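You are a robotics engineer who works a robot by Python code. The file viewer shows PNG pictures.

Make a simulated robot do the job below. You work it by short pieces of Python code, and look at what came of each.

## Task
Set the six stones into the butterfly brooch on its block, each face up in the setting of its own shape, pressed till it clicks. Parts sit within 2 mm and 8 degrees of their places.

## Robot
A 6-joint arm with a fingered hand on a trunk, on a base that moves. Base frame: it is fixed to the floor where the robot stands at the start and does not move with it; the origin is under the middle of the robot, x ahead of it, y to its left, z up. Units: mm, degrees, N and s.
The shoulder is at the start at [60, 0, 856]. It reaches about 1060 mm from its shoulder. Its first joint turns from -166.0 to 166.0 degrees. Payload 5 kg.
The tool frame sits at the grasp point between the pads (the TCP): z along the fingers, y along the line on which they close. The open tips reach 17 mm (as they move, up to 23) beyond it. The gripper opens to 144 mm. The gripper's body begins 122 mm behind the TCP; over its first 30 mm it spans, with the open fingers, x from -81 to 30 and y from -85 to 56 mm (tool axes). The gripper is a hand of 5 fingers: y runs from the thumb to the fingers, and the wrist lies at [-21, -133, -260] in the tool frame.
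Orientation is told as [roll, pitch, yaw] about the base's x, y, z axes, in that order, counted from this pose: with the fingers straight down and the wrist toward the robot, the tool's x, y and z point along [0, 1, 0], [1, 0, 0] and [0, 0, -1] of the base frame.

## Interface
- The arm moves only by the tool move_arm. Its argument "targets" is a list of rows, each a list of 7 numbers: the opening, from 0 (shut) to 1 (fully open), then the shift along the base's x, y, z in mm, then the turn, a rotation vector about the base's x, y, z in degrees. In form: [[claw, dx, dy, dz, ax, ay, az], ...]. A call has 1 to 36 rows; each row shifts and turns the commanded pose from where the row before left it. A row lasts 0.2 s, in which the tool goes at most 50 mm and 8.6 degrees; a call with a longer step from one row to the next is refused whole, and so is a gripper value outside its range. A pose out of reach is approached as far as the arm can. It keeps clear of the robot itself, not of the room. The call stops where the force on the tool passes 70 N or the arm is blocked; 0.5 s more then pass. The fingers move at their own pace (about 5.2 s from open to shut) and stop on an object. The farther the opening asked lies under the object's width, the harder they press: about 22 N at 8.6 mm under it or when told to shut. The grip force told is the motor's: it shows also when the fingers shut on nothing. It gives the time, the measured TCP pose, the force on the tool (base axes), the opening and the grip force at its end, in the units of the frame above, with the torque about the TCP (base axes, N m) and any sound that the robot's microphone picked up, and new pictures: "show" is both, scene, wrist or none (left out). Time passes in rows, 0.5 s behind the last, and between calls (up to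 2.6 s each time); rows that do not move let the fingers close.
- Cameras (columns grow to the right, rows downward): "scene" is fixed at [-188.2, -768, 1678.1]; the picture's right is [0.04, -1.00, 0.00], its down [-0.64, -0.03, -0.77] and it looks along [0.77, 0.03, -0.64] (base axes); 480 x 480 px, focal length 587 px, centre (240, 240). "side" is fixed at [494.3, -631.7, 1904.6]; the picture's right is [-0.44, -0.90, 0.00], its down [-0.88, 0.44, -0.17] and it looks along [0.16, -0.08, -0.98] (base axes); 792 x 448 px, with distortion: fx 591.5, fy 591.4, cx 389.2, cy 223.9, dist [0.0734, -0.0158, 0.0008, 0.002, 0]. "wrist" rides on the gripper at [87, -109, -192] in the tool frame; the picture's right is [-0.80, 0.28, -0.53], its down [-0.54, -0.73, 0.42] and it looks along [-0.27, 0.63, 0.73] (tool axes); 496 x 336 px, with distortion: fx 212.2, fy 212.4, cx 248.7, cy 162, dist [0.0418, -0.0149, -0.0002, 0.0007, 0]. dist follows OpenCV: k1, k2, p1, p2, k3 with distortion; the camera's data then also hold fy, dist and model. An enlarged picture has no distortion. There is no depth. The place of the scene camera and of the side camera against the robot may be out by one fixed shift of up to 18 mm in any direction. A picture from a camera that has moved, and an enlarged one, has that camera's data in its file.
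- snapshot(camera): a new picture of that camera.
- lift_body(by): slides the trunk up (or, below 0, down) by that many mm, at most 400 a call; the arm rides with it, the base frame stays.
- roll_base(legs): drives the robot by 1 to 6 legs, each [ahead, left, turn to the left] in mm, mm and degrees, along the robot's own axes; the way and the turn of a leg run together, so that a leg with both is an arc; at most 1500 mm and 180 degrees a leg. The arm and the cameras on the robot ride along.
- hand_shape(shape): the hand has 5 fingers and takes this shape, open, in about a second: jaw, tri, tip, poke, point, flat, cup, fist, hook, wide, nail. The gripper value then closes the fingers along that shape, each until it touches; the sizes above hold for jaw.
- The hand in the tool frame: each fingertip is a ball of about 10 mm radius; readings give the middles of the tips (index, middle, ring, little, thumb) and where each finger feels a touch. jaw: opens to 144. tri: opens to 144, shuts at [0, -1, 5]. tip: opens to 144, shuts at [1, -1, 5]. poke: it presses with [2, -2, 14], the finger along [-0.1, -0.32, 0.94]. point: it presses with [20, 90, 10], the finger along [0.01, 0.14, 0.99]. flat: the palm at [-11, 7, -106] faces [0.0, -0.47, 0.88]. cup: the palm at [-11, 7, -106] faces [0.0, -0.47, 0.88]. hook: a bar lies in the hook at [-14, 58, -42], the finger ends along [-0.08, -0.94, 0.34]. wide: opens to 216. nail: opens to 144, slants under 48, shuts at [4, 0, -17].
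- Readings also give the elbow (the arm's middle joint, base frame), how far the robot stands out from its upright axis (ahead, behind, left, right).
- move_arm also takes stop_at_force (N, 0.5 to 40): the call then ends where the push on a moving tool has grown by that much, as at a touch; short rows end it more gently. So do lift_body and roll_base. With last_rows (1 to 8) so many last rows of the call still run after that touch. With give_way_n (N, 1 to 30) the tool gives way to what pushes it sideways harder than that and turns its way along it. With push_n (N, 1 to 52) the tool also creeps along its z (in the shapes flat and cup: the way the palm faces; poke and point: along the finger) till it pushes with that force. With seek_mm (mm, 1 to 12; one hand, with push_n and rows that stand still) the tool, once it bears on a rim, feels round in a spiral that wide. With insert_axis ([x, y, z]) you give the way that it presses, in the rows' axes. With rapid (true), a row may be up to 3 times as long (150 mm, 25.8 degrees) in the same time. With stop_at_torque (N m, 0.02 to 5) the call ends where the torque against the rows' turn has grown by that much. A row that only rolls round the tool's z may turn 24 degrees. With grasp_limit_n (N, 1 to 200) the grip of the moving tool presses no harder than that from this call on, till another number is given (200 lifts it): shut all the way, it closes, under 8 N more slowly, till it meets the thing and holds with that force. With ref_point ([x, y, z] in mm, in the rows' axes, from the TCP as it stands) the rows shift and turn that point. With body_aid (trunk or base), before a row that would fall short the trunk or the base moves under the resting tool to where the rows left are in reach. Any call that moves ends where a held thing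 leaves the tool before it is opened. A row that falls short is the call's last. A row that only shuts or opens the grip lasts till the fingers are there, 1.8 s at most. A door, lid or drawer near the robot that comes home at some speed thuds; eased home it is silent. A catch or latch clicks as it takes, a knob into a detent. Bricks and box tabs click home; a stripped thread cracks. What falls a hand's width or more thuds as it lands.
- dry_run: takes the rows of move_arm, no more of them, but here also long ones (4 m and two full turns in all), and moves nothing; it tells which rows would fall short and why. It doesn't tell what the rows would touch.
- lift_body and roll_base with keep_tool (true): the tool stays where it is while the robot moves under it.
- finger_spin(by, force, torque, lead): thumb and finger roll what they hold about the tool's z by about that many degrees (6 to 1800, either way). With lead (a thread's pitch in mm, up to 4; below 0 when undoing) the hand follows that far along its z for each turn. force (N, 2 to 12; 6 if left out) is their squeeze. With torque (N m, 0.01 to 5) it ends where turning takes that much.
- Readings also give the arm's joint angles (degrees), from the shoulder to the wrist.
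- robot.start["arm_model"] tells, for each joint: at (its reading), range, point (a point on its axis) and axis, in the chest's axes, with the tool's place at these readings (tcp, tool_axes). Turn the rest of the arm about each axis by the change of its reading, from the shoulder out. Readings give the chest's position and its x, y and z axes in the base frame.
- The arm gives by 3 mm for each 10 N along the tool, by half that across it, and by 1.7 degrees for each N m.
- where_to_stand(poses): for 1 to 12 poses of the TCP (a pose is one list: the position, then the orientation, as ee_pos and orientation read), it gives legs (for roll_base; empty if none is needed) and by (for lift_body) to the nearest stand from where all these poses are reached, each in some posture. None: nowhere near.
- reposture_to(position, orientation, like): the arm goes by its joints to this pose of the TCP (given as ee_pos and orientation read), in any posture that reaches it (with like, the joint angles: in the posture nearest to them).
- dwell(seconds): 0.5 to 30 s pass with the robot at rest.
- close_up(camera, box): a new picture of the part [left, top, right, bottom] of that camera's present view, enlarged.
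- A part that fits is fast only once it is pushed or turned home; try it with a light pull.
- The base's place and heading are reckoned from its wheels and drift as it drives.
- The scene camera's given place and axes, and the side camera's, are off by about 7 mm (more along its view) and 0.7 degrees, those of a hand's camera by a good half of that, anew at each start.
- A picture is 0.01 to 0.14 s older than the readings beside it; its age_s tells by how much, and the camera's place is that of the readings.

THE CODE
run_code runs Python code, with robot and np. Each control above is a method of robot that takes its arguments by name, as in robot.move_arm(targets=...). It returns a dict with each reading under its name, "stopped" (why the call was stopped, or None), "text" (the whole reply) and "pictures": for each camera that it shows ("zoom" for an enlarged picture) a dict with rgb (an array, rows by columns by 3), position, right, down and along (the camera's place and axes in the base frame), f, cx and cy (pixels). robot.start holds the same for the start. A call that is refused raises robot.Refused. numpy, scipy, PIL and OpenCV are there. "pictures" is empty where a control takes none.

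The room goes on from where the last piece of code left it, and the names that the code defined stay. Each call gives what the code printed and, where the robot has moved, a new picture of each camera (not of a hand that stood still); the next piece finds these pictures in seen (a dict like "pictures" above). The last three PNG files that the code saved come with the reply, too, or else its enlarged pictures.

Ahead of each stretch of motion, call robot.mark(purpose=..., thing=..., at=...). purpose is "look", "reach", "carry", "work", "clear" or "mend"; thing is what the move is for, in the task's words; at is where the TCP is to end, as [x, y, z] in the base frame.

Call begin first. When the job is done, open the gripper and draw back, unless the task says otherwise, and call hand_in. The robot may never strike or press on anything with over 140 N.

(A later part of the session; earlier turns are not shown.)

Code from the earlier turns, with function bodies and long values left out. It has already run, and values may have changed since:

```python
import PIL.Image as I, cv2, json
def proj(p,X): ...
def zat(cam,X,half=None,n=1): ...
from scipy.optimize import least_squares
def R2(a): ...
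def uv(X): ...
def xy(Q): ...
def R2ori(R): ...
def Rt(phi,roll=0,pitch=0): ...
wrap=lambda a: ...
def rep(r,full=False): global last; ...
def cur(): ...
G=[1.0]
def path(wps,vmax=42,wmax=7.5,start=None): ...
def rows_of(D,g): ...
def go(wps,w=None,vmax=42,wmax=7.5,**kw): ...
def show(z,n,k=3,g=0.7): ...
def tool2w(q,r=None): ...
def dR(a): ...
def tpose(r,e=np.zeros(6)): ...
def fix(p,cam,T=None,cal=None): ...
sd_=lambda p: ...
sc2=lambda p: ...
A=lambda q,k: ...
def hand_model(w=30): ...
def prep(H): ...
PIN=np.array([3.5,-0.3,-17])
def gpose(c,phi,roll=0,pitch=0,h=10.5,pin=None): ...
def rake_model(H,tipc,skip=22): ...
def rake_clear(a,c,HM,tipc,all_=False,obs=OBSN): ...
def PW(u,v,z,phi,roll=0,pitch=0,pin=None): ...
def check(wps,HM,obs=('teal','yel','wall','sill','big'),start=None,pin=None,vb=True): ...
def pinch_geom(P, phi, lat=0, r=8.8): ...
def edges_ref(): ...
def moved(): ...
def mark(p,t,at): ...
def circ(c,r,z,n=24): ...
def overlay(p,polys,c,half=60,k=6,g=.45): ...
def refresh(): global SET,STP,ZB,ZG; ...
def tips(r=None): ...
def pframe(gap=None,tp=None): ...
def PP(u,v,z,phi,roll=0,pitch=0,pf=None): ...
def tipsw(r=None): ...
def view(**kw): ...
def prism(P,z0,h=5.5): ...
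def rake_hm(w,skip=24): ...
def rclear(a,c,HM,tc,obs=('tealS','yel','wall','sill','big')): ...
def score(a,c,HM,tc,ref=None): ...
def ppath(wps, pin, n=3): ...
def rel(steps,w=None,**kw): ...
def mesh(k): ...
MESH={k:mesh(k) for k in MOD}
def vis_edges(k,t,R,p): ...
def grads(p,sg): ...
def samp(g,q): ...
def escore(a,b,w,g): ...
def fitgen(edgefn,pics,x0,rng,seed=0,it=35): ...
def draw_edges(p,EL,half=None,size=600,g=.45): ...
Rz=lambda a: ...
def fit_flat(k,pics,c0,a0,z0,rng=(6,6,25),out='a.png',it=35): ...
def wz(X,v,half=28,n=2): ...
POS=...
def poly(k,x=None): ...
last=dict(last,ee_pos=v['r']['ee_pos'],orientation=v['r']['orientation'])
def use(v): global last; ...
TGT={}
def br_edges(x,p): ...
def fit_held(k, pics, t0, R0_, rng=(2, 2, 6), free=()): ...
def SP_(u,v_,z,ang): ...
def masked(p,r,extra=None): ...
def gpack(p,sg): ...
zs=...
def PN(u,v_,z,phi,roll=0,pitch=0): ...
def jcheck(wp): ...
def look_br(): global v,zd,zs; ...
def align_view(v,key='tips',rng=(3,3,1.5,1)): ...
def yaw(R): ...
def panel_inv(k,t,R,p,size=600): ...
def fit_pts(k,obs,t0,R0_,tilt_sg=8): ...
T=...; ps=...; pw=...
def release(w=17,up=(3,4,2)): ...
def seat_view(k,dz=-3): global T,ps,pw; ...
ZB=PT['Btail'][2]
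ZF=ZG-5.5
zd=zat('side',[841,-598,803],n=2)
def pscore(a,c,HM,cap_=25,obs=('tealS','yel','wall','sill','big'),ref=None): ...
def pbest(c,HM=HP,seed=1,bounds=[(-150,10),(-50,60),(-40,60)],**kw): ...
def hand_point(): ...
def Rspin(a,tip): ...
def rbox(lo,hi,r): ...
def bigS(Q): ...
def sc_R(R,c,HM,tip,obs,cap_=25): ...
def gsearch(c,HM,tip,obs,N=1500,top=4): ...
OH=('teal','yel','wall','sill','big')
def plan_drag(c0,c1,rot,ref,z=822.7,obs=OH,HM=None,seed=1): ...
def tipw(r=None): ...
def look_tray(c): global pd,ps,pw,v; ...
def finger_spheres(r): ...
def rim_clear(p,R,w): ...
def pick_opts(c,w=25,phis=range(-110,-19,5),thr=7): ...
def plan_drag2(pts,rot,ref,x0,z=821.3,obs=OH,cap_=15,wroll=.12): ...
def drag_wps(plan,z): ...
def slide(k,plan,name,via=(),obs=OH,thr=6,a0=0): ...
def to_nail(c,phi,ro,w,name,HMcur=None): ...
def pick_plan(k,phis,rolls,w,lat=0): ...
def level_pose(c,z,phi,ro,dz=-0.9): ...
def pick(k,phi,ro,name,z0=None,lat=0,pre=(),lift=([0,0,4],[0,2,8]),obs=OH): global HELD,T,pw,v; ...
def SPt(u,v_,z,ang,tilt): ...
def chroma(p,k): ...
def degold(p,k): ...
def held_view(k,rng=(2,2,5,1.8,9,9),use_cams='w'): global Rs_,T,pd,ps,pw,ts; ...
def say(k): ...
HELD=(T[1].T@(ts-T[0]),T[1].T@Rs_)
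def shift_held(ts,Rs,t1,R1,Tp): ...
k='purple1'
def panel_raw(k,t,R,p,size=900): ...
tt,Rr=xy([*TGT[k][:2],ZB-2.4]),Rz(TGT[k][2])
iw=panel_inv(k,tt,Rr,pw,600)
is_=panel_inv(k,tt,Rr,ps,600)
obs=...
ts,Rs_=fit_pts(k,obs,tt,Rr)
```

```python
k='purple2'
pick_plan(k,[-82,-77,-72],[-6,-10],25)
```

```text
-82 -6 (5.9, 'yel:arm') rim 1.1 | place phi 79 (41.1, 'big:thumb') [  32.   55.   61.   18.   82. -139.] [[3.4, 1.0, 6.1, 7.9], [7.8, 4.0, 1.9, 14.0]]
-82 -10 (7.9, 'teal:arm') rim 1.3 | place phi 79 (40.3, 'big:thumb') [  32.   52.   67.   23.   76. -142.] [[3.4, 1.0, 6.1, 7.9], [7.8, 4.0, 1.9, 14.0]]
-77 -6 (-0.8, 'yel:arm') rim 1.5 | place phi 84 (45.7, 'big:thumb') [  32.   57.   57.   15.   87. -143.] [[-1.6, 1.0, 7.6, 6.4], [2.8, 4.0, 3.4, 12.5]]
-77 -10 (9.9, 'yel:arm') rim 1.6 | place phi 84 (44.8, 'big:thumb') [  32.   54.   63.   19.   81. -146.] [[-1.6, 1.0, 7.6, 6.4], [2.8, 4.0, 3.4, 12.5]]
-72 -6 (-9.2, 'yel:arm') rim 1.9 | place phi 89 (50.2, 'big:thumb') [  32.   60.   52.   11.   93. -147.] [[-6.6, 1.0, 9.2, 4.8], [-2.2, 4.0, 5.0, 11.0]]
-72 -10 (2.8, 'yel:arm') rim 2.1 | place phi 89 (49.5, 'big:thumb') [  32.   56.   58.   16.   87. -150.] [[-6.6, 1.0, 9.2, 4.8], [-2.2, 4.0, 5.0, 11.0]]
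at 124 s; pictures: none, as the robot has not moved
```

```python
k='purple2';phi,ro=-78.5,-10
c,gap,ang=pinch_geom(poly(k),phi,0);print(c,gap,ang)
p0,r0=cur()
pre=[(p0+[0,0,14],r0),PN(880,-440,882,-70,-9,0),PN(772,-660,886,-64,-12,0),PN(776,-775,858,-76,-11,-1)]
wp=pre+[gpose(xy([*c,ZF]),phi,ro,-1,h=30)]
w_=check(wp,prep(hand_model(24)),obs=OH,pin=PIN);J=jcheck(wp)
```

```text
[ 795.03 -812.01] 14.15000000000256 [[-0.1, 1.0, 7.2, 6.8], [4.3, 4.0, 3.0, 13.0]]
    (9.8, 'teal:arm', array([ 795., -812.,  835.]))
    (11.7, 'yel:arm', array([ 795., -812.,  835.]))
    (14.4, 'big:thumb', array([ 776., -778.,  857.]))
    (65.1, 'sill:rest', array([ 795., -812.,  835.]))
rows 15 min j6 46 max step [4. 5. 7. 1. 5. 3.] end [ 51.  55.  62. -59.  56.  50.]
at 124 s; pictures: none, as the robot has not moved
```

```python
def nom_tips(w): return np.array([4.3,10.7+w/2,-15.0]),np.array([3.7,-11.5-w/2,-16.8])
def level_nom(c,z,phi,ro,w,dz=-0.9):
    i,t=nom_tips(w);m=(i+t)/2
    R=Rt(phi,ro,0)
    def f(a):
        d=uv(Rt(a[0],ro,a[1])@(i-t));return [d[2]-dz,wrap(np.degrees(np.arctan2(d[1],d[0]))-phi)]
    a=least_squares(f,[phi,0]).x;R=Rt(a[0],ro,a[1]);return xy([*c,z])-R@m,R
wp=pre+[level_nom(c,ZF+26,phi,ro,24),level_nom(c,ZF+22,phi,ro,24)]
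w_=check(wp,prep(hand_model(24)),obs=OH,pin=PIN);print(R2ori(wp[-1][1]))
if min(x[0] for x in w_.values())>6:
    mark('reach','purple stone',level_nom(c,ZF+11.3,phi,ro,24)[0]);go(wp,w=24,vmax=36,wmax=6)
    v=view();x=fit_flat(k,[masked(fix(v['tips'],'wrist',tpose(v['r'])),v['r'])],POS[k][:2],POS[k][2],ZF,(5,5,8),out='c.png');print(tipsw(v['r']),last['fingertips'])
    show(zat('side',[841,-598,803],n=2),'b.png',1.5,.6)
```

```text
(10.8, 'teal:arm', array([ 795., -812.,  831.]))
    (12.0, 'yel:arm', array([ 795., -812.,  828.]))
    (14.4, 'big:thumb', array([ 776., -775.,  858.]))
    (65.2, 'sill:rest', array([ 794., -811.,  836.]))
[-10.    -1.21 -93.34]
t 128.5 stop None | uv [ 788.14 -811.31  810.4 ] phi -78.7 ori [-10.6, -0.6, -93.2] F [0.1, 0.7, 0.8] w 26.4 gf 0.0
    {"joints allow a turn about the tool's z of": [30.0, -90.0]}
purple2 uv,angle [ 796.19 -811.04   29.97] score 0.38
[array([ 798.14, -834.2 ,  824.23]), array([ 789.35, -786.47,  827.21])] [[3.0, 25.1, -15.1], [-11.8, -5.0, -67.2], [-35.1, -9.9, -77.7], [-52.0, -10.7, -87.9], [3.1, -23.4, -18.6]]
at 129 s; pictures: scene, wrist, side, c.png, b.png
```

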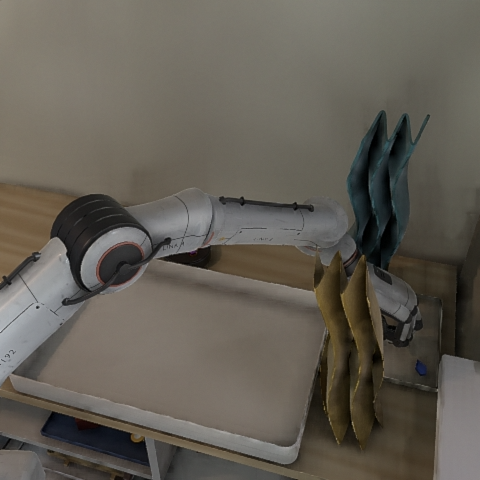

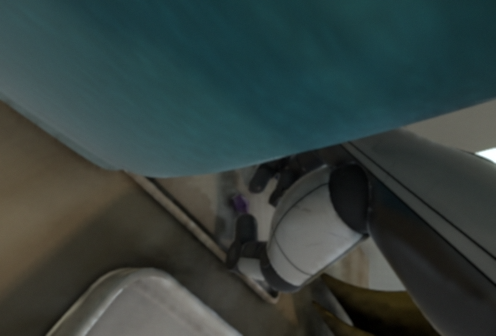

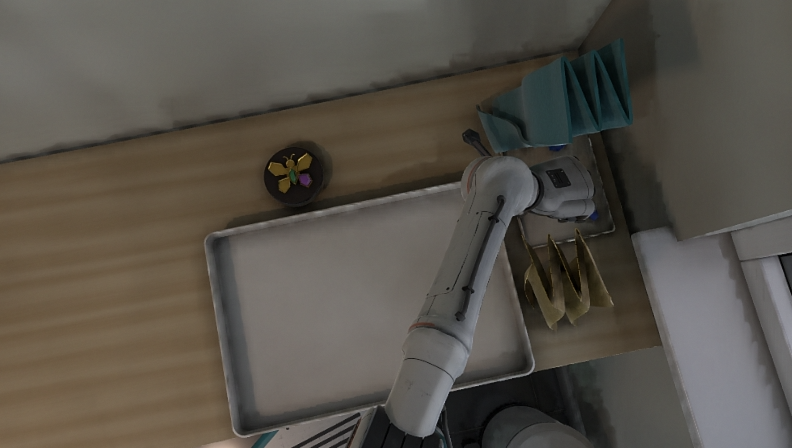

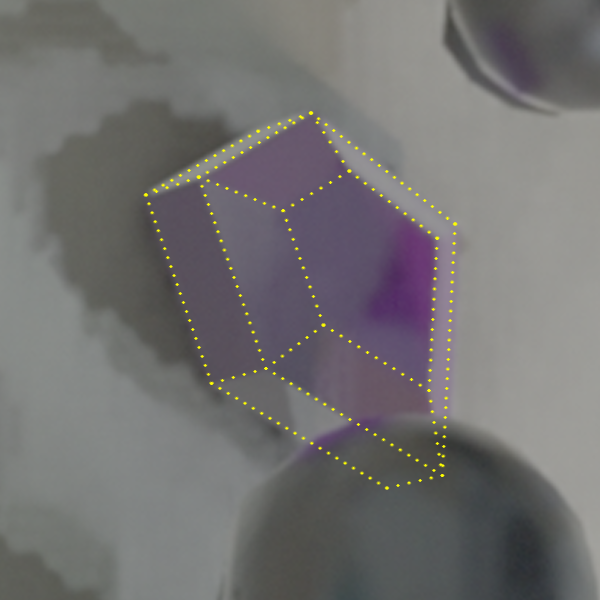

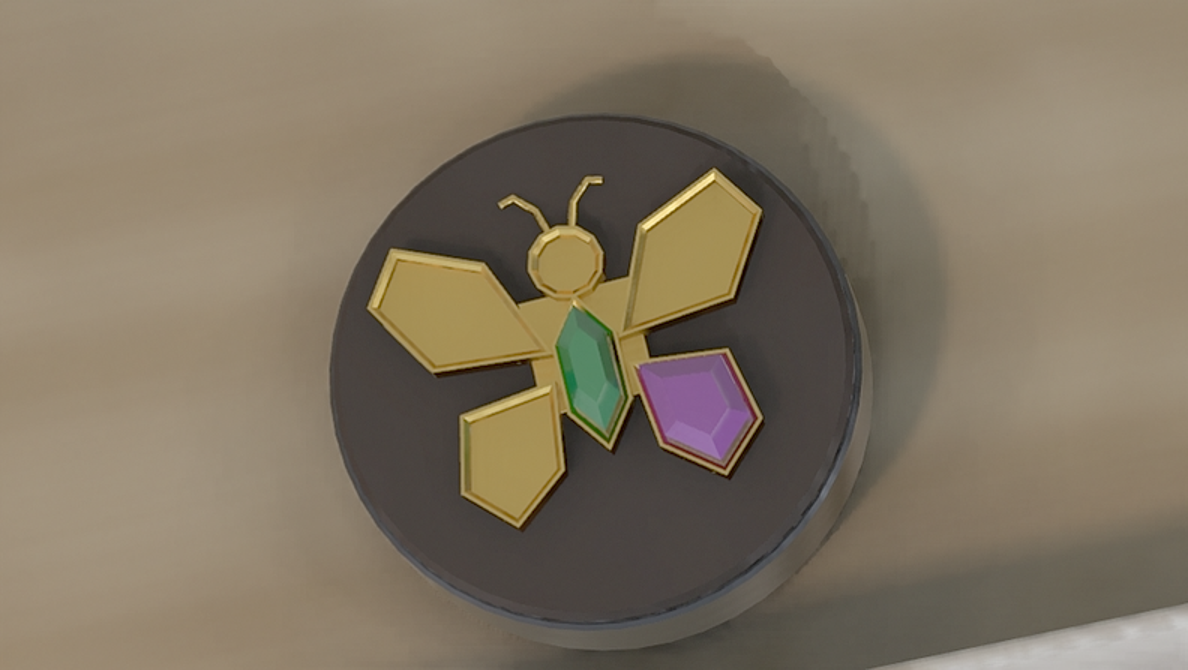

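```python
def pick2(k,x,phi,ro,name,z0=None,lat=0,lift=([0,0,4],[0,2,8]),lim=4):
    global v,T,HELD,pw,ts,Rs_
    z0=z0 or ZF;POS[k]=x;c,gap,ang=pinch_geom(poly(k),phi,lat)
    Tm=tpose(v['r']);P,R,D=path([level_pose(c,z0+15,phi,ro)],4,2,start=Tm)
    r=rep(robot.move_arm(targets=rows_of(D,G[0])+[[G[0],0,0,-1.,0,0,0]]*7,stop_at_force=2));print(tipsw())
    if not r['stopped'] or min(t[2] for t in tipsw())>z0+14: print('check');return
    return grab(k,x,c,gap,name,lift,lim)
def grab(k,x,c,gap,name,lift=([0,0,4],[0,2,8]),lim=4):
    global v,T,HELD,pw,ts,Rs_
    rel([[0,0,0]],w=0,grasp_limit_n=lim);print(last['fingertips'],'expected gap %.1f'%gap)
    mark('carry',name,xy([*TGT[k][:2],830]));rel(list(lift))
    v=view();T=tpose(v['r']);pw=masked(fix(v['tips'],'wrist',T),v['r']);mid=tool2w(sum(tips())/2,v['r']);show(v['tips'],'b.png',2,.45)
    (ts,Rs_),im1=fit_held(k,[pw],mid+xy([*(x[:2]-c),-11.6]),Rz(x[2]),(2.5,2.5,7))
    (ts2,Rs2),im2=fit_held(k,[pw],ts,Rs_,(1,1,3,7,7),'ab');HELD=(T[1].T@(ts-T[0]),T[1].T@Rs_)
    I.fromarray(np.hstack(im1+im2)).save('a.png');print('HELD',HELD[0]);return True
ok=pick2(k,x,phi,ro,'purple stone')
```

```text
t 130.5 stop stopped in row 7: the force on the tool changed by as much as was asked; the commanded pose now lies on the row's line, as far along as the tool got | uv [ 789.76 -813.57  801.3 ] phi -77.7 ori [-9.7, -3.0, -92.2] F [-1.0, 0.0, 1.2] w 26.5 gf 0.0
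    {'touch': [None, None, None, None, [1.2, -54.3, -14.5]], "joints allow a turn about the tool's z of": [40.0, -30.0], 'stopped in row 7': "the force on the tool changed by as much as was asked; the commanded pose now lies on the row's line, as far along as the tool got"}
[array([ 800.31, -836.16,  816.97]), array([ 790.63, -788.51,  817.86])]
t 132.2 stop None | uv [ 789.93 -813.43  802.6 ] phi -77.8 ori [-9.7, -3.2, -92.3] F [1.0, -0.1, 0.3] w 9.0 gf 3.8
    {'mean force': [-0.03, 0.5, 1.16], 'touch': [[0.1, 6.7, -7.9], None, None, None, [-1.4, -10.7, -6.8]], "joints allow a turn about the tool's z of": [40.0, -30.0]}
[[3.7, 13.8, -15.2], [-12.1, -4.9, -75.3], [-34.9, -9.7, -84.1], [-52.0, -9.9, -94.3], [3.3, -17.6, -17.2]] expected gap 14.2
t 133.1 stop None | uv [ 790.56 -811.09  814.4 ] phi -77.8 ori [-9.7, -3.3, -92.3] F [0.6, 0.1, 1.5] w 8.7 gf 4.3
    {'touch': [[-1.2, 7.1, -7.3], None, None, None, [-3.3, -9.9, -7.4]], "joints allow a turn about the tool's z of": [40.0, -30.0]}
held purple2 [ 0.29  1.94 -3.09] score 0.25
held purple2 [-0.06 -0.15  2.05  6.19  2.85] score 0.30
HELD [ 6.13 -4.46 -5.01]
at 133 s; pictures: scene, wrist, side, b.png, a.png
```

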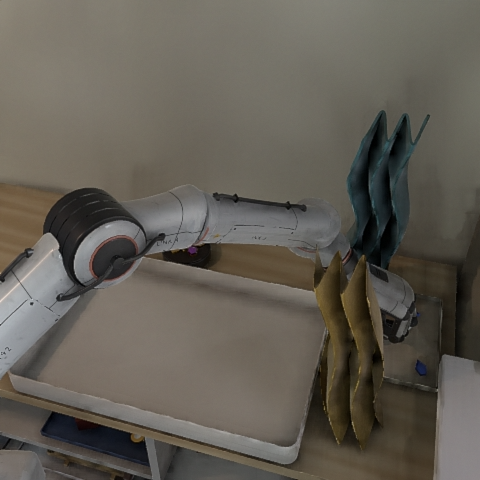

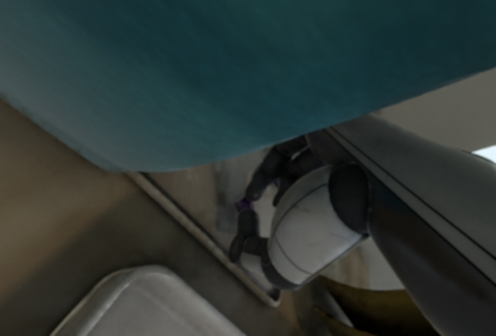

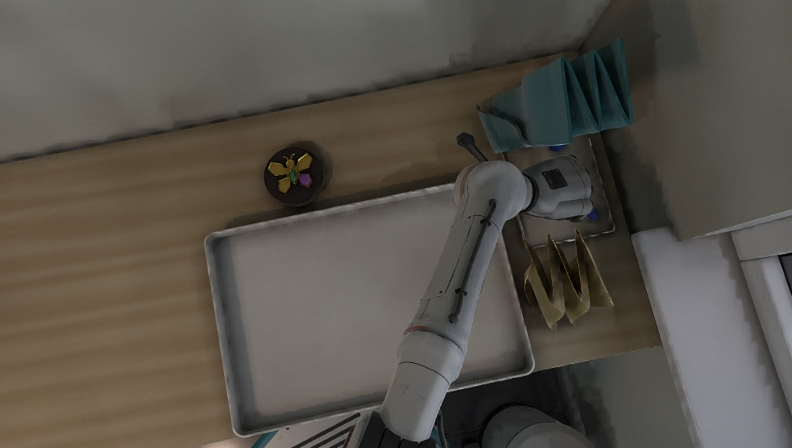

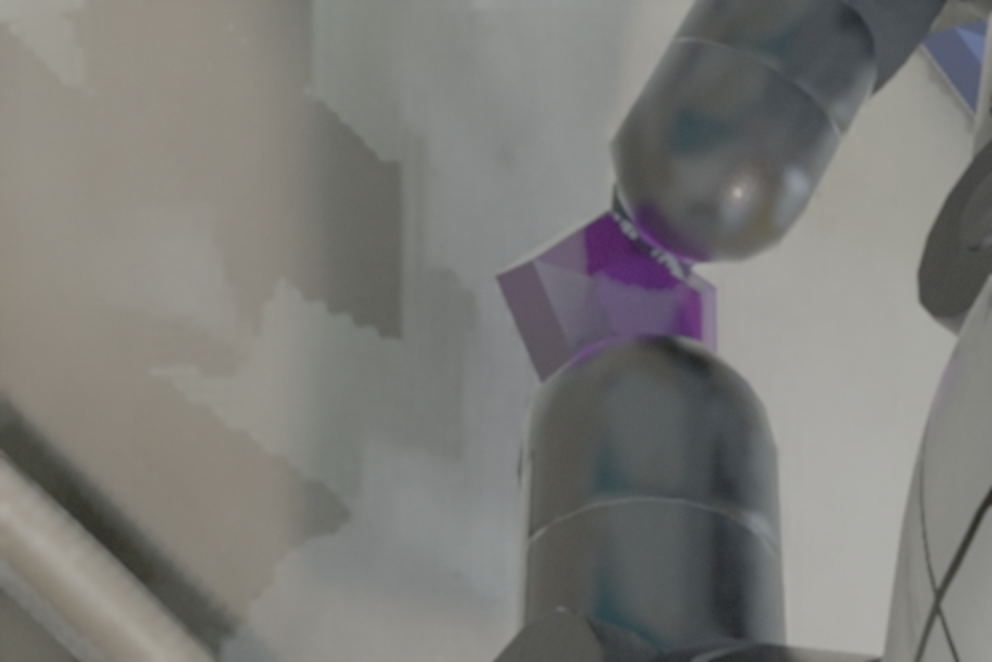

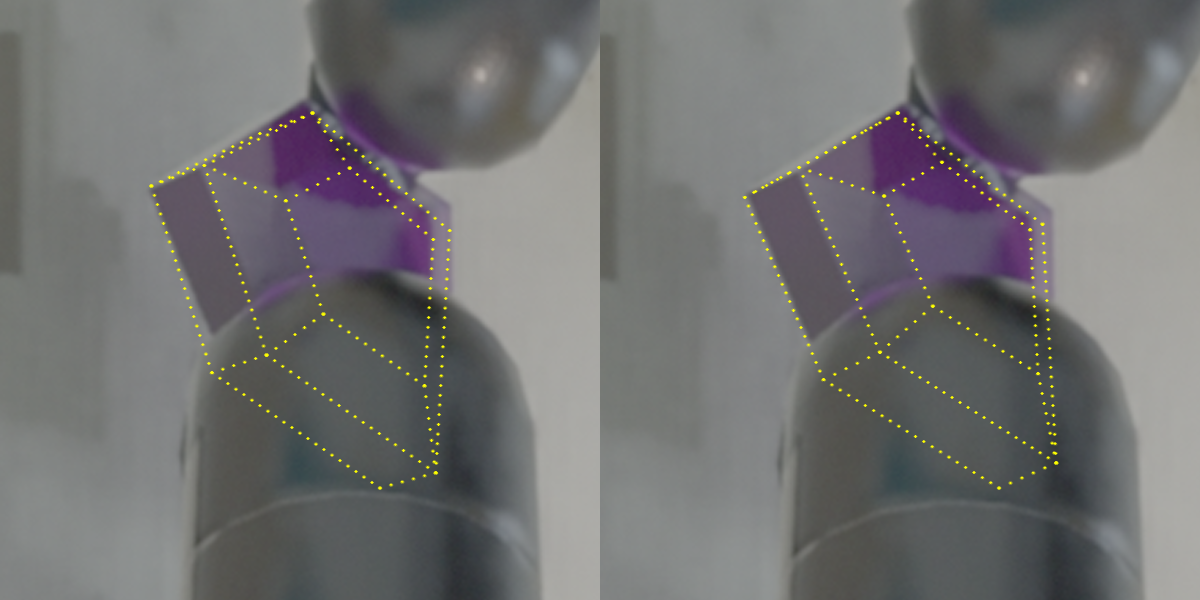

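```python
def near_idx(k,t,R,p,q):
    Q=proj(p,t+MESH[k][0]@R.T);d=np.linalg.norm(Q-q,axis=1);return int(d.argmin())
print((proj(pw,ts+MESH[k][0]@Rs_.T)*2).round())
def fit_pts2(k,obs,t0,R0_,Tp,tilt_sg=8,zt=None,yt=None):
    Vt=MESH[k][0]
    def ps_(x): return t0+xy(x[:3]),dR(xy(x[3:]))@R0_
    def f(x):
        t,R=ps_(x);q=Tp[1].T@(t-Tp[0])
        return np.r_[np.concatenate([(proj(p,t+R@Vt[i])[0]-q_)/sg for p,i,q_,sg in obs]),x[3:5]/tilt_sg,x[5]/6,(q[2]-zt[0])/zt[1] if zt else 0,(q[1]-yt[0])/yt[1] if yt else 0]
    r=least_squares(f,np.zeros(6));print('res',r.fun.round(1));return ps_(r.x)
pts=[(497,277),(532,262),(612,210),(716,287),(592,277)]
obs=[(pw,near_idx(k,ts,Rs_,pw,A(q,2)),A(q,2),1.2) for q in pts];print([o[1] for o in obs])
ts,Rs_=fit_pts2(k,obs,ts,Rs_,T,zt=(-3.5,1.5),yt=(-1.6,1))
print(T[1].T@(ts-T[0]),yaw(Rs_),uv(Rs_[:,2]),T[1].T@Rs_[:,2])
I.fromarray(draw_edges(pw,[vis_edges(k,ts,Rs_,pw)])).save('a.png')
```

```text
[[663. 494.]
 [675. 319.]
 [575. 234.]
 [496. 273.]
 [540. 409.]
 [704. 483.]
 [714. 305.]
 [614. 219.]
 [535. 258.]
 [580. 397.]
 [696. 419.]
 [702. 312.]
 [641. 260.]
 [594. 284.]
 [622. 367.]]
[3, 8, 7, 6, 13]
res [-0.1 -0.5  0.1 -1.1 -1.   0.9  0.6 -0.4  0.5  1.  -0.1  0.4  0.7  0.4 -0.4]
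[ 4.72 -2.04 -2.85] 31.155535098282943 [0.06 0.02 1.  ] [-0.11  0.05 -0.99]
at 133 s; pictures: a.png
```

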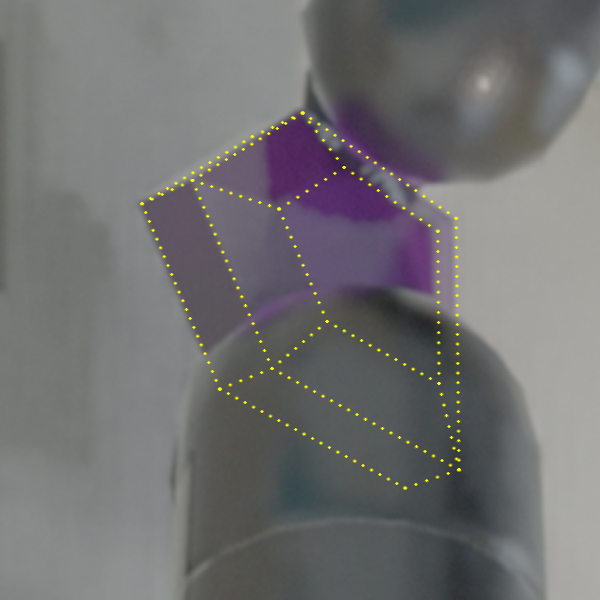

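```python
HELD=(T[1].T@(ts-T[0]),T[1].T@Rs_);tg=TGT[k];a0=yaw(Rs_)
p0,r0=cur();ph_end=wrap(-77.8+wrap(tg[2]-a0)+360*0);print(ph_end)
wp=[(xy([776,-775,858])-r0@HELD[0],r0),PN(772,-660,886,-62,-12,0),PN(840,-510,900,0,-2,6),PN(903,-378,880,66,-11,0),SP_(*tg[:2],ZB+7,tg[2])]
print(R2ori(wp[-1][1]))
w_=check(wp,prep(hand_model(10)),obs=OH,pin=PIN);J=jcheck(wp)
if min(x[0] for x in w_.values())>6 and J[:,4].min()>18:
    go(wp,vmax=34,wmax=7.5)
    held_view(k,(3,3,6,3,10,10),'ws');say(k)
```

```text
81.28798803753642
[-6.18 -3.   66.68]
    (17.3, 'teal:palm', array([ 796., -809.,  831.]))
    (19.0, 'yel:arm', array([ 796., -809.,  831.]))
    (27.7, 'big:thumb', array([ 774., -738.,  879.]))
    (69.8, 'sill:rest', array([ 796., -809.,  831.]))
rows 26 min j6 25 max step [ 3.  5.  7. 15.  8. 20.] end [  33.   55.   59.   18.   86. -142.]
t 139.0 stop None | uv [ 920.68 -340.11  836.3 ] phi 81.4 ori [-6.4, -2.9, 66.9] F [0.1, -0.7, 0.1] w 8.7 gf 4.0
    {'touch': [[-2.5, 6.8, -6.5], None, None, None, [-2.8, -10.1, -6.5]], "joints allow a turn about the tool's z of": [80.0, -30.0]}
brooch seen off by [-0.06  0.58 -0.32] score 0.15
held purple2 [-0.06  0.31 -1.04 -2.24 -4.53  5.96] score 0.37
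stone [-0.03 -1.75  5.24] yaw err -0.4 up [0.1  0.08 0.99] in tool [ 5.08 -1.85 -0.63]
stone [-0.03 -1.75  5.24] yaw err -0.4 up [0.1  0.08 0.99] in tool [ 5.08 -1.85 -0.63] 
corner heights [4.9  3.79 5.   6.42 6.39] tips [array([ 918.24, -328.  ,   20.66]), array([ 913.93, -359.17,   21.08])]
at 139 s; pictures: scene, wrist, side, a.png, c.png, b.png
```

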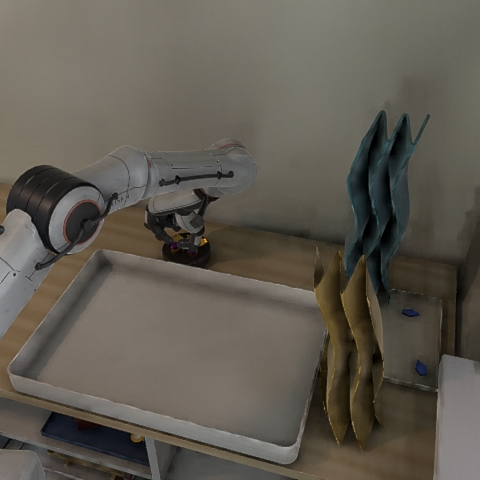

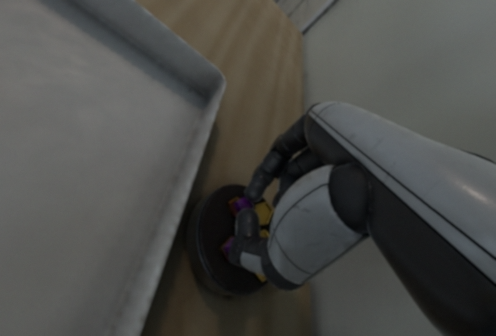

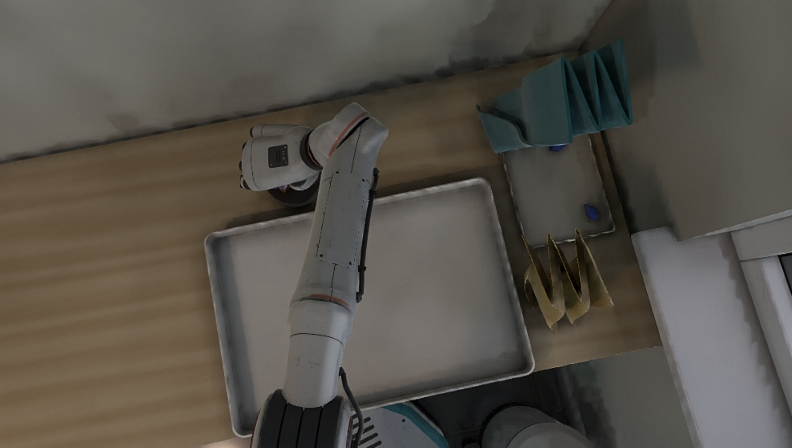

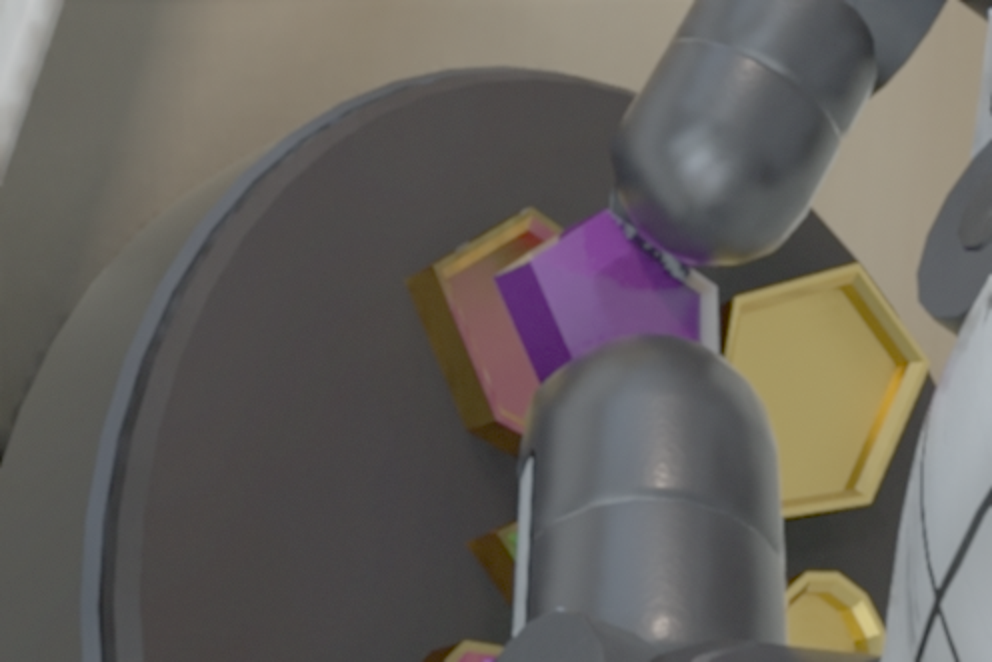

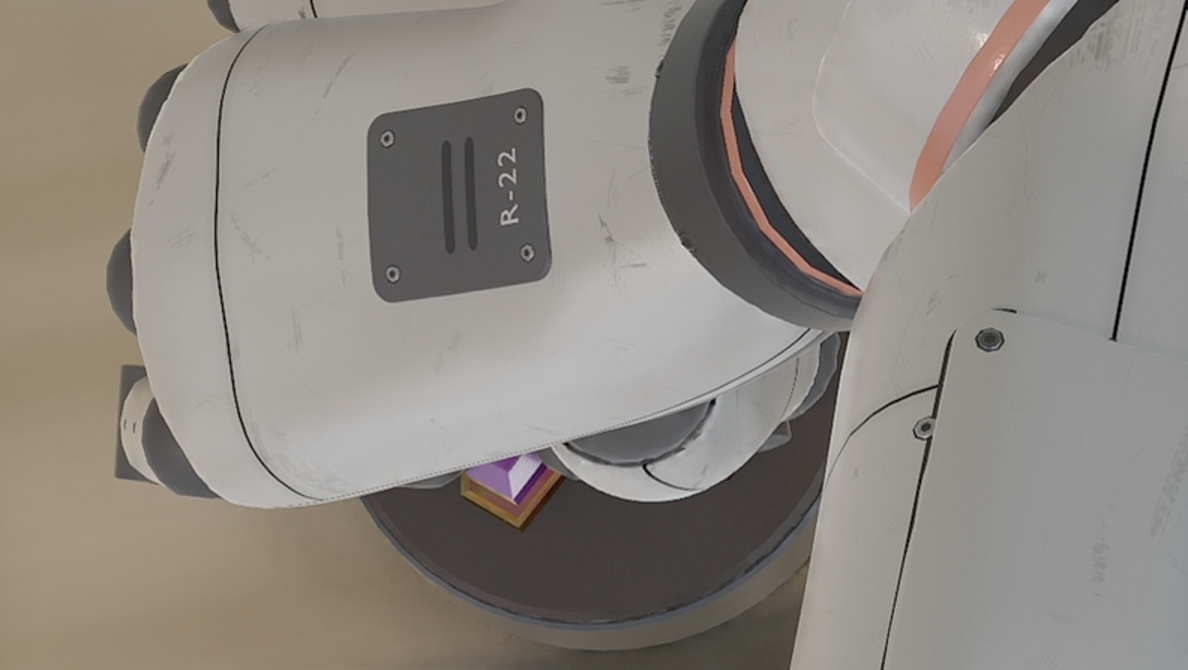

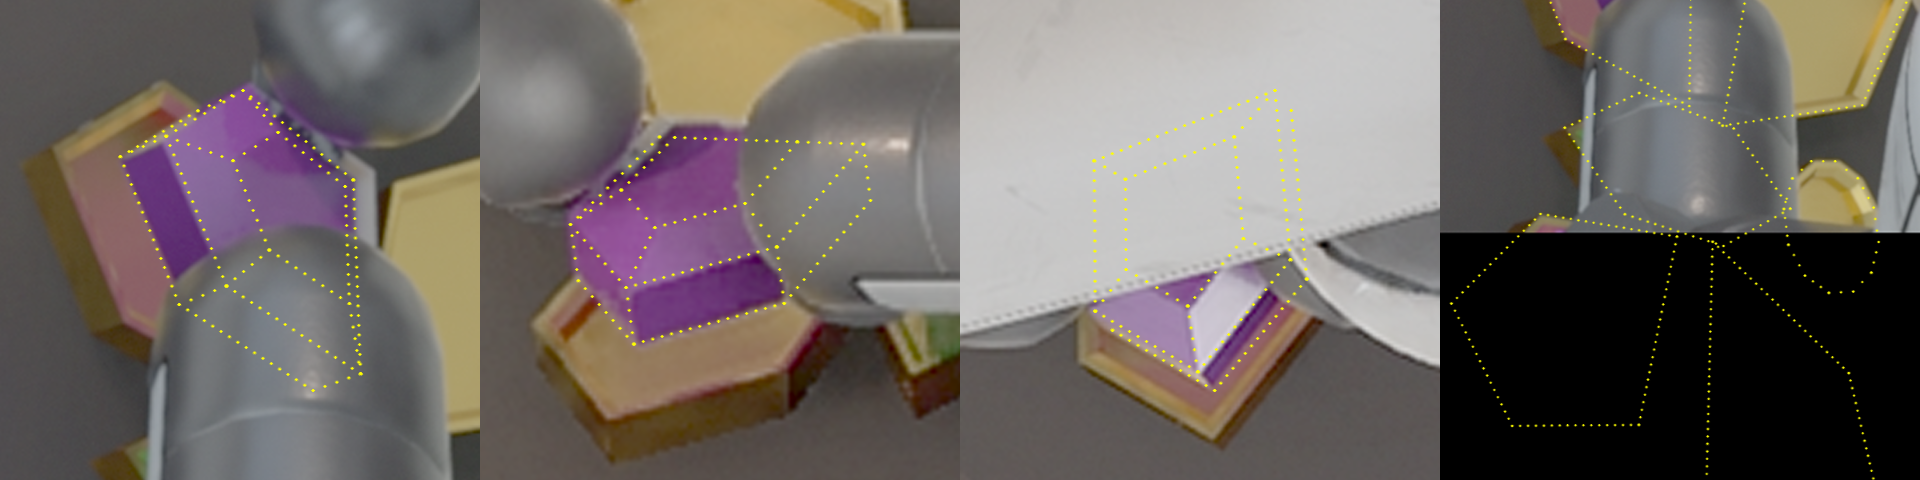

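```python
is_=panel_inv(k,ts,Rs_,ps,480);id_=panel_inv(k,ts,Rs_,pd,480)
obs=[(pw,3,A((494,278),2),1),(pw,8,A((530,262),2),1),(pw,7,A((610,209),2),1),(pw,6,A((718,287),2),1),
     (ps,3,is_((640,343)),.7),(ps,8,is_((634,287)),.7),(ps,7,is_((569,215)),1),(ps,6,is_((662,121)),1),
     (pd,8,id_((1200,378)),1),(pd,3,id_((1212,388)),1),(pd,13,id_((1190,307)),1)]
ts,Rs_=fit_pts2(k,obs,T[0]+T[1]@HELD[0],T[1]@HELD[1],T);say(k)
tt,Rr=xy([*tg[:2],ZB-1.2]),Rz(tg[2])
I.fromarray(np.hstack([draw_edges(p,[vis_edges(k,ts,Rs_,p)],size=600) for p in(pw,ps,pd)])).save('b.png')
```

```text
res [ 0.6 -0.8 -0.  -1.2 -1.2  1.9 -1.2 -0.3 -1.  -0.5 -1.   1.   0.6 -0.5 -1.1 -2.2  0.9 -1.9  0.6 -1.   1.  -0.1 -0.  -0.1 -0.   0.   0. ]
stone [ 0.58 -1.58  6.45] yaw err 0.4 up [-0.02  0.    1.  ] in tool [ 4.36 -1.54 -1.75] 
corner heights [6.66 6.55 6.33 6.25 6.41] tips [array([ 918.24, -328.  ,   20.66]), array([ 913.93, -359.17,   21.08])]
at 139 s; pictures: b.png
```

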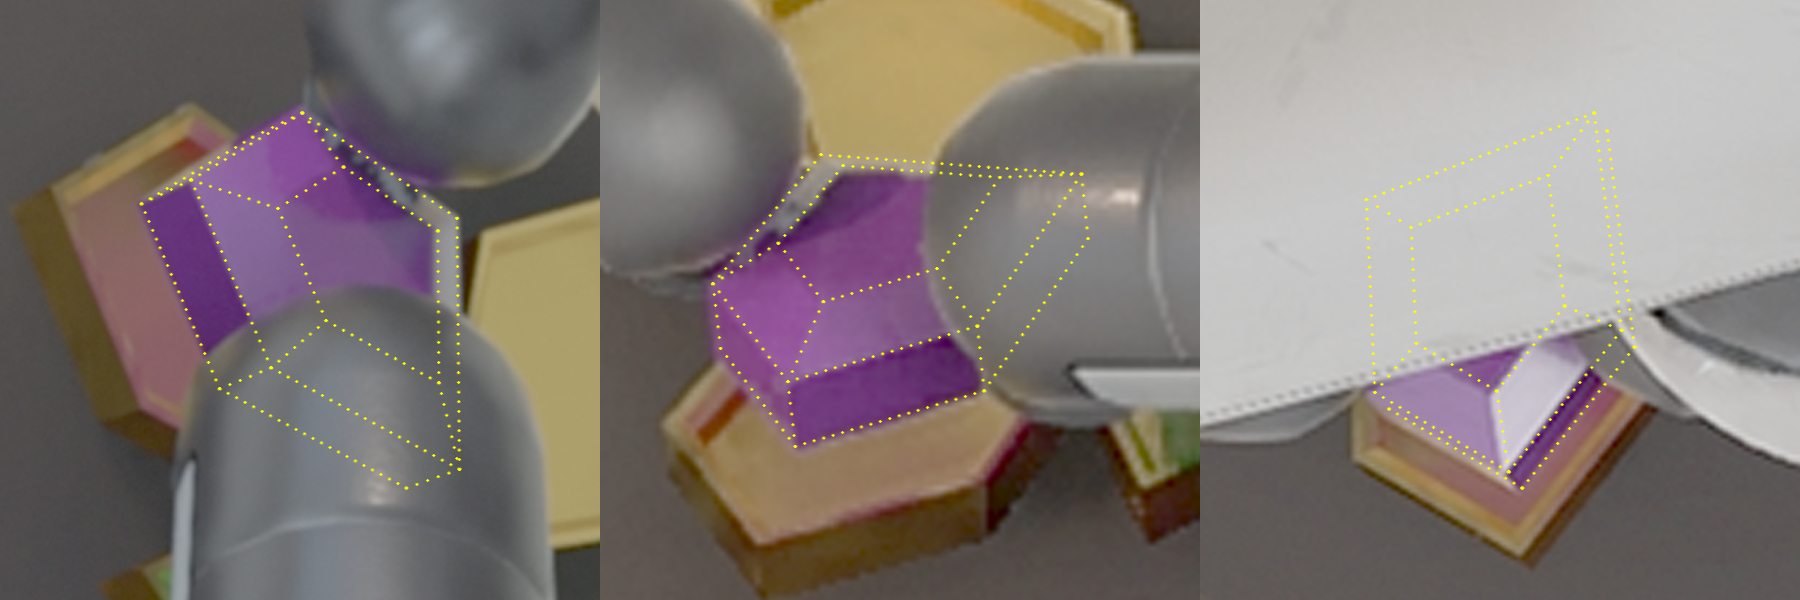

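```python
HELD=(T[1].T@(ts-T[0]),T[1].T@Rs_)
rel([[-.4,1.1,-1.5],[-.25,.6,-1.5],[0,0,-1.2]]+[[0,0,-.7]]*6,stop_at_force=3.2)
def seat3(k,dz):
    global T,pw,ps,pd,tt,Rr
    look_br();imb=align_view(v);T=tpose(v['ra']);pw=masked(fix(v['tips'],'wrist',T),v['ra']);ps=masked(sc2(zs),v['ra']);pd=masked(sd_(zd),v['ra'])
    tt,Rr=xy([*TGT[k][:2],ZB+dz]),Rz(TGT[k][2])
    I.fromarray(np.hstack([draw_edges(p,[vis_edges(k,tt,Rr,p)]) for p in(pw,ps,pd)])).save('c.png')
    print('by HELD',uv(T[0]+T[1]@HELD[0])-[*TGT[k][:2],ZB],'tips',[(t-[*TGT[k][:2],ZB]).round(1) for t in tipsw(v['ra'])])
seat3(k,-1.2)
```

```text
t 141.2 stop stopped in row 9: the force on the tool changed by as much as was asked; the commanded pose now lies on the row's line, as far along as the tool got | uv [ 920.81 -338.22  831.3 ] phi 81.3 ori [-6.4, -2.9, 66.8] F [0.0, -0.2, 1.5] w 8.6 gf 3.9
    {'touch': [[-2.5, 6.9, -7.2], None, None, None, [-4.2, -13.5, -6.5]], "joints allow a turn about the tool's z of": [80.0, -30.0], 'stopped in row 9': "the force on the tool changed by as much as was asked; the commanded pose now lies on the row's line, as far along as the tool got"}
brooch seen off by [0.03 0.24 0.42] score 0.12
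by HELD [0.38 1.19 0.8 ] tips [array([ 1.8, 15.8, 15. ]), array([ -1.2, -15.9,  17. ])]
at 141 s; pictures: scene, wrist, side, a.png, b.png, c.png
```

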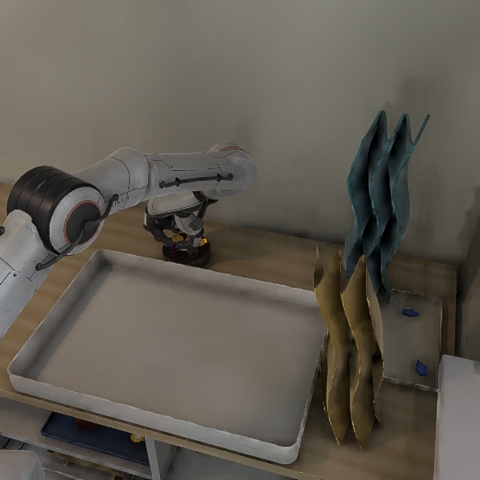

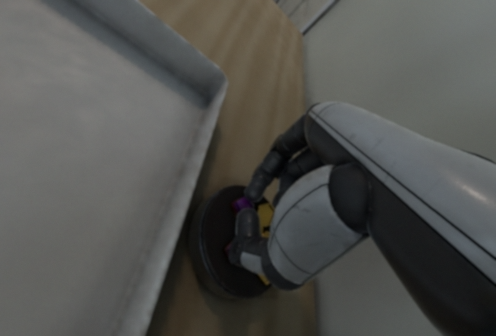

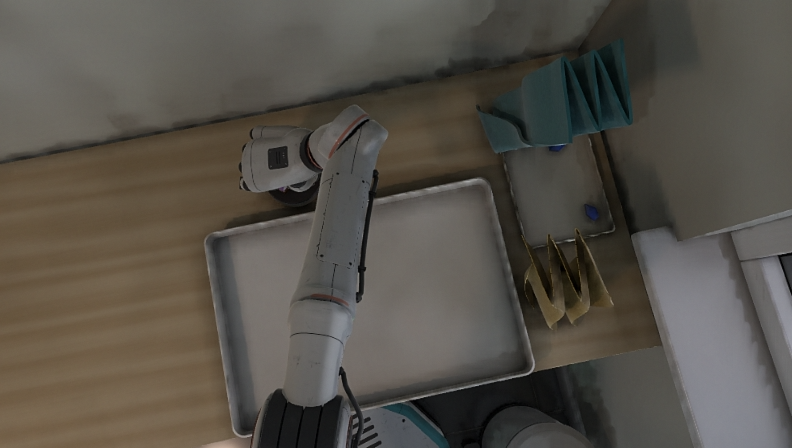

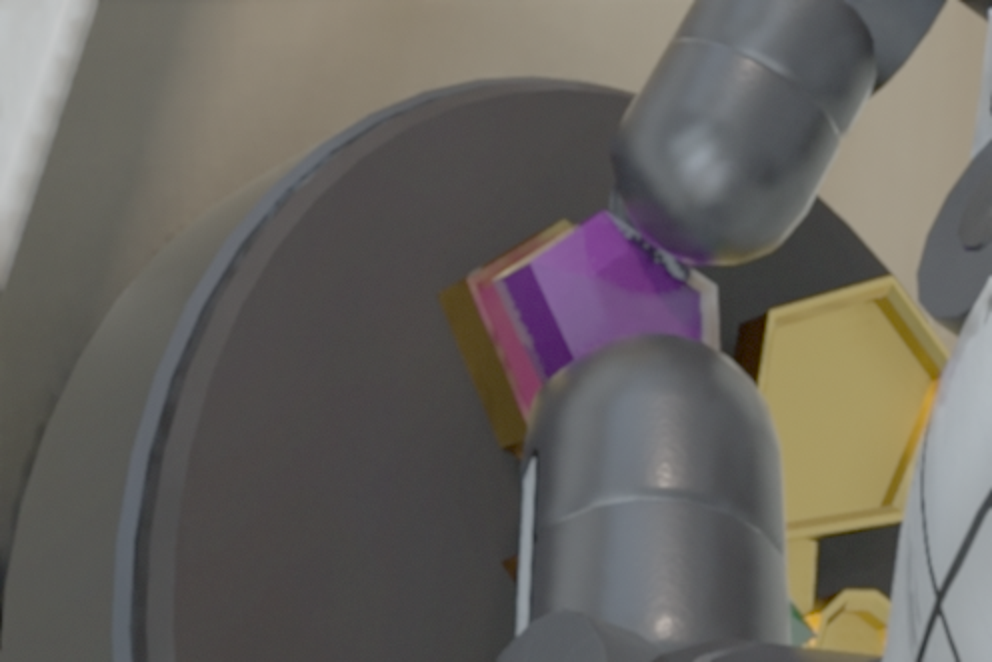

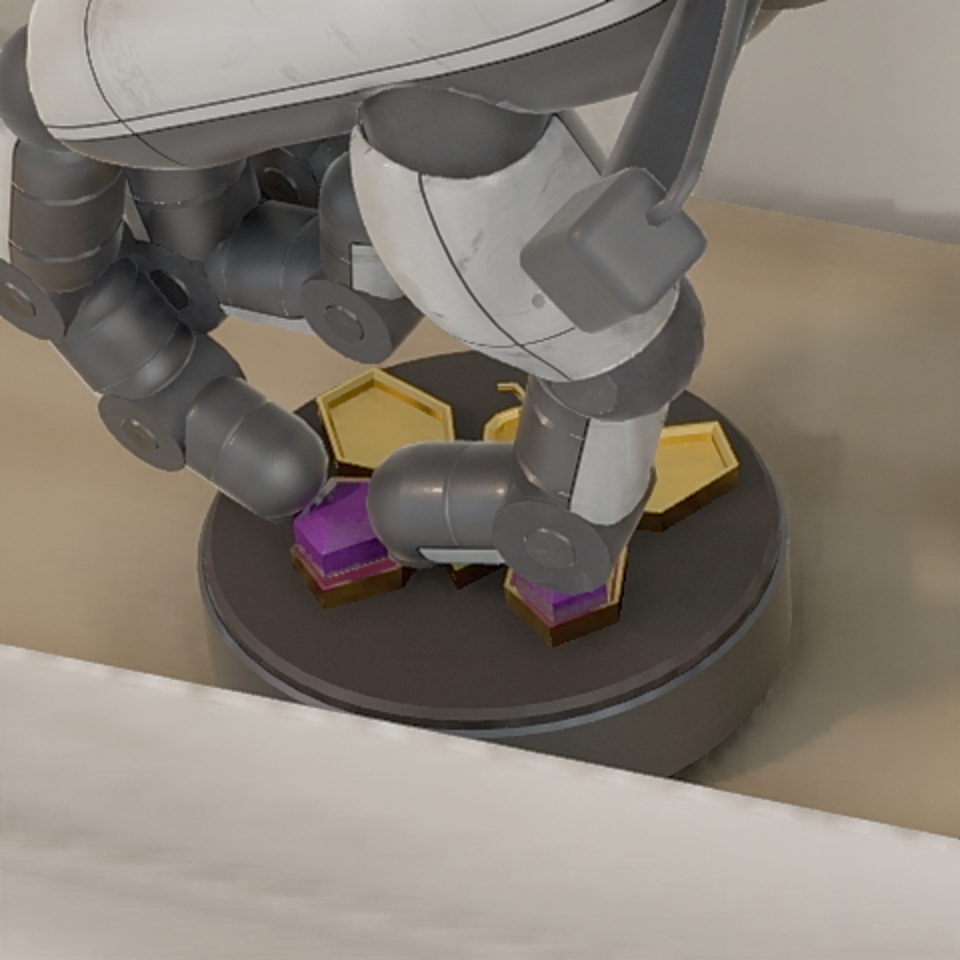

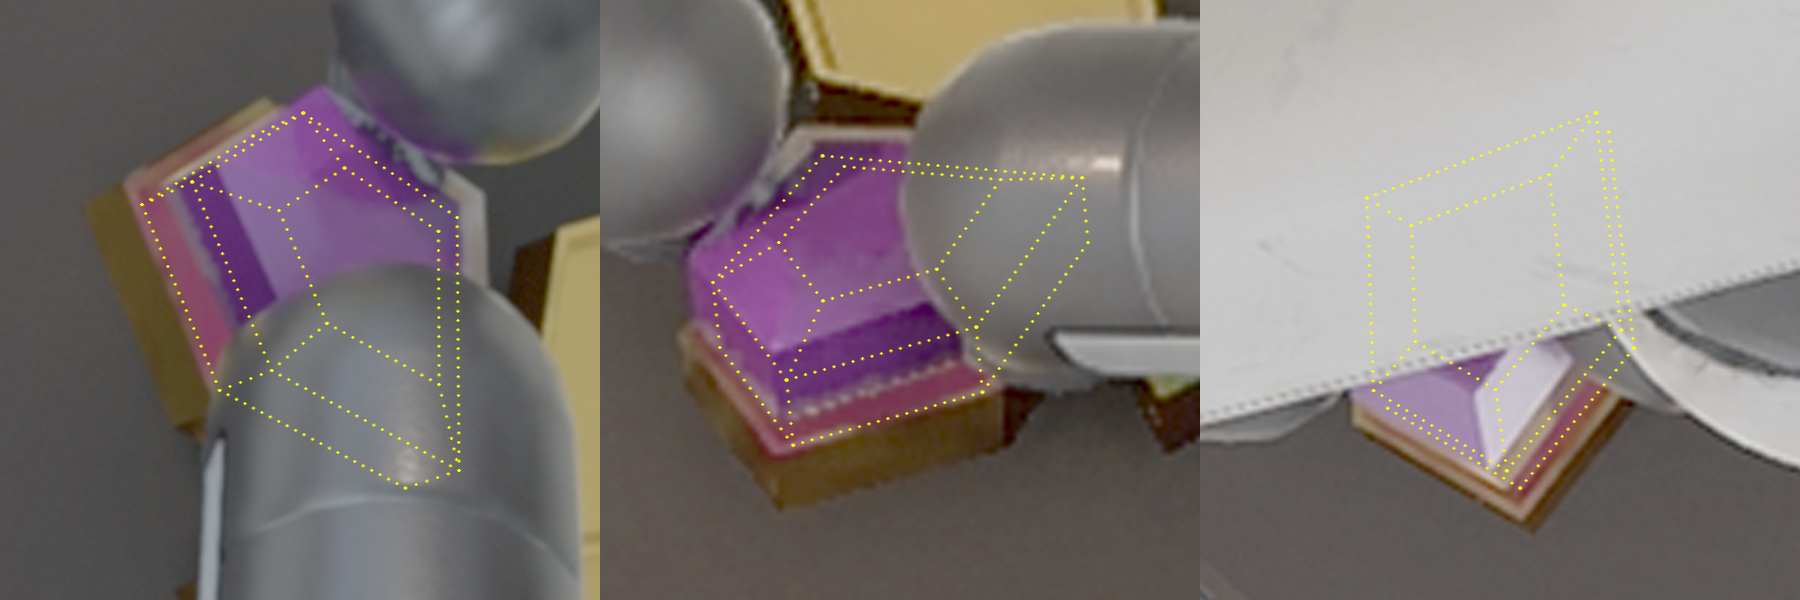

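```python
rel([[-.15,-.6,.4],[-.15,-.5,-.2]])
seat3(k,-1.2)
```

```text
t 141.8 stop None | uv [ 920.82 -338.63  831.5 ] phi 81.3 ori [-6.4, -2.9, 66.8] F [0.3, 0.6, 1.8] w 8.5 gf 2.5
    {'touch': [[-1.9, 6.6, -7.0], None, None, None, [-3.3, -14.0, -7.4]], "joints allow a turn about the tool's z of": [80.0, -30.0], 'heard': 'pop'}
brooch seen off by [ 0.65 -0.4   0.47] score 0.12
by HELD [-0.2   1.43  1.04] tips [array([ 1.3, 16. , 15.2]), array([ -3. , -15.3,  15.4])]
at 142 s; pictures: scene, wrist, side, a.png, b.png, c.png
```

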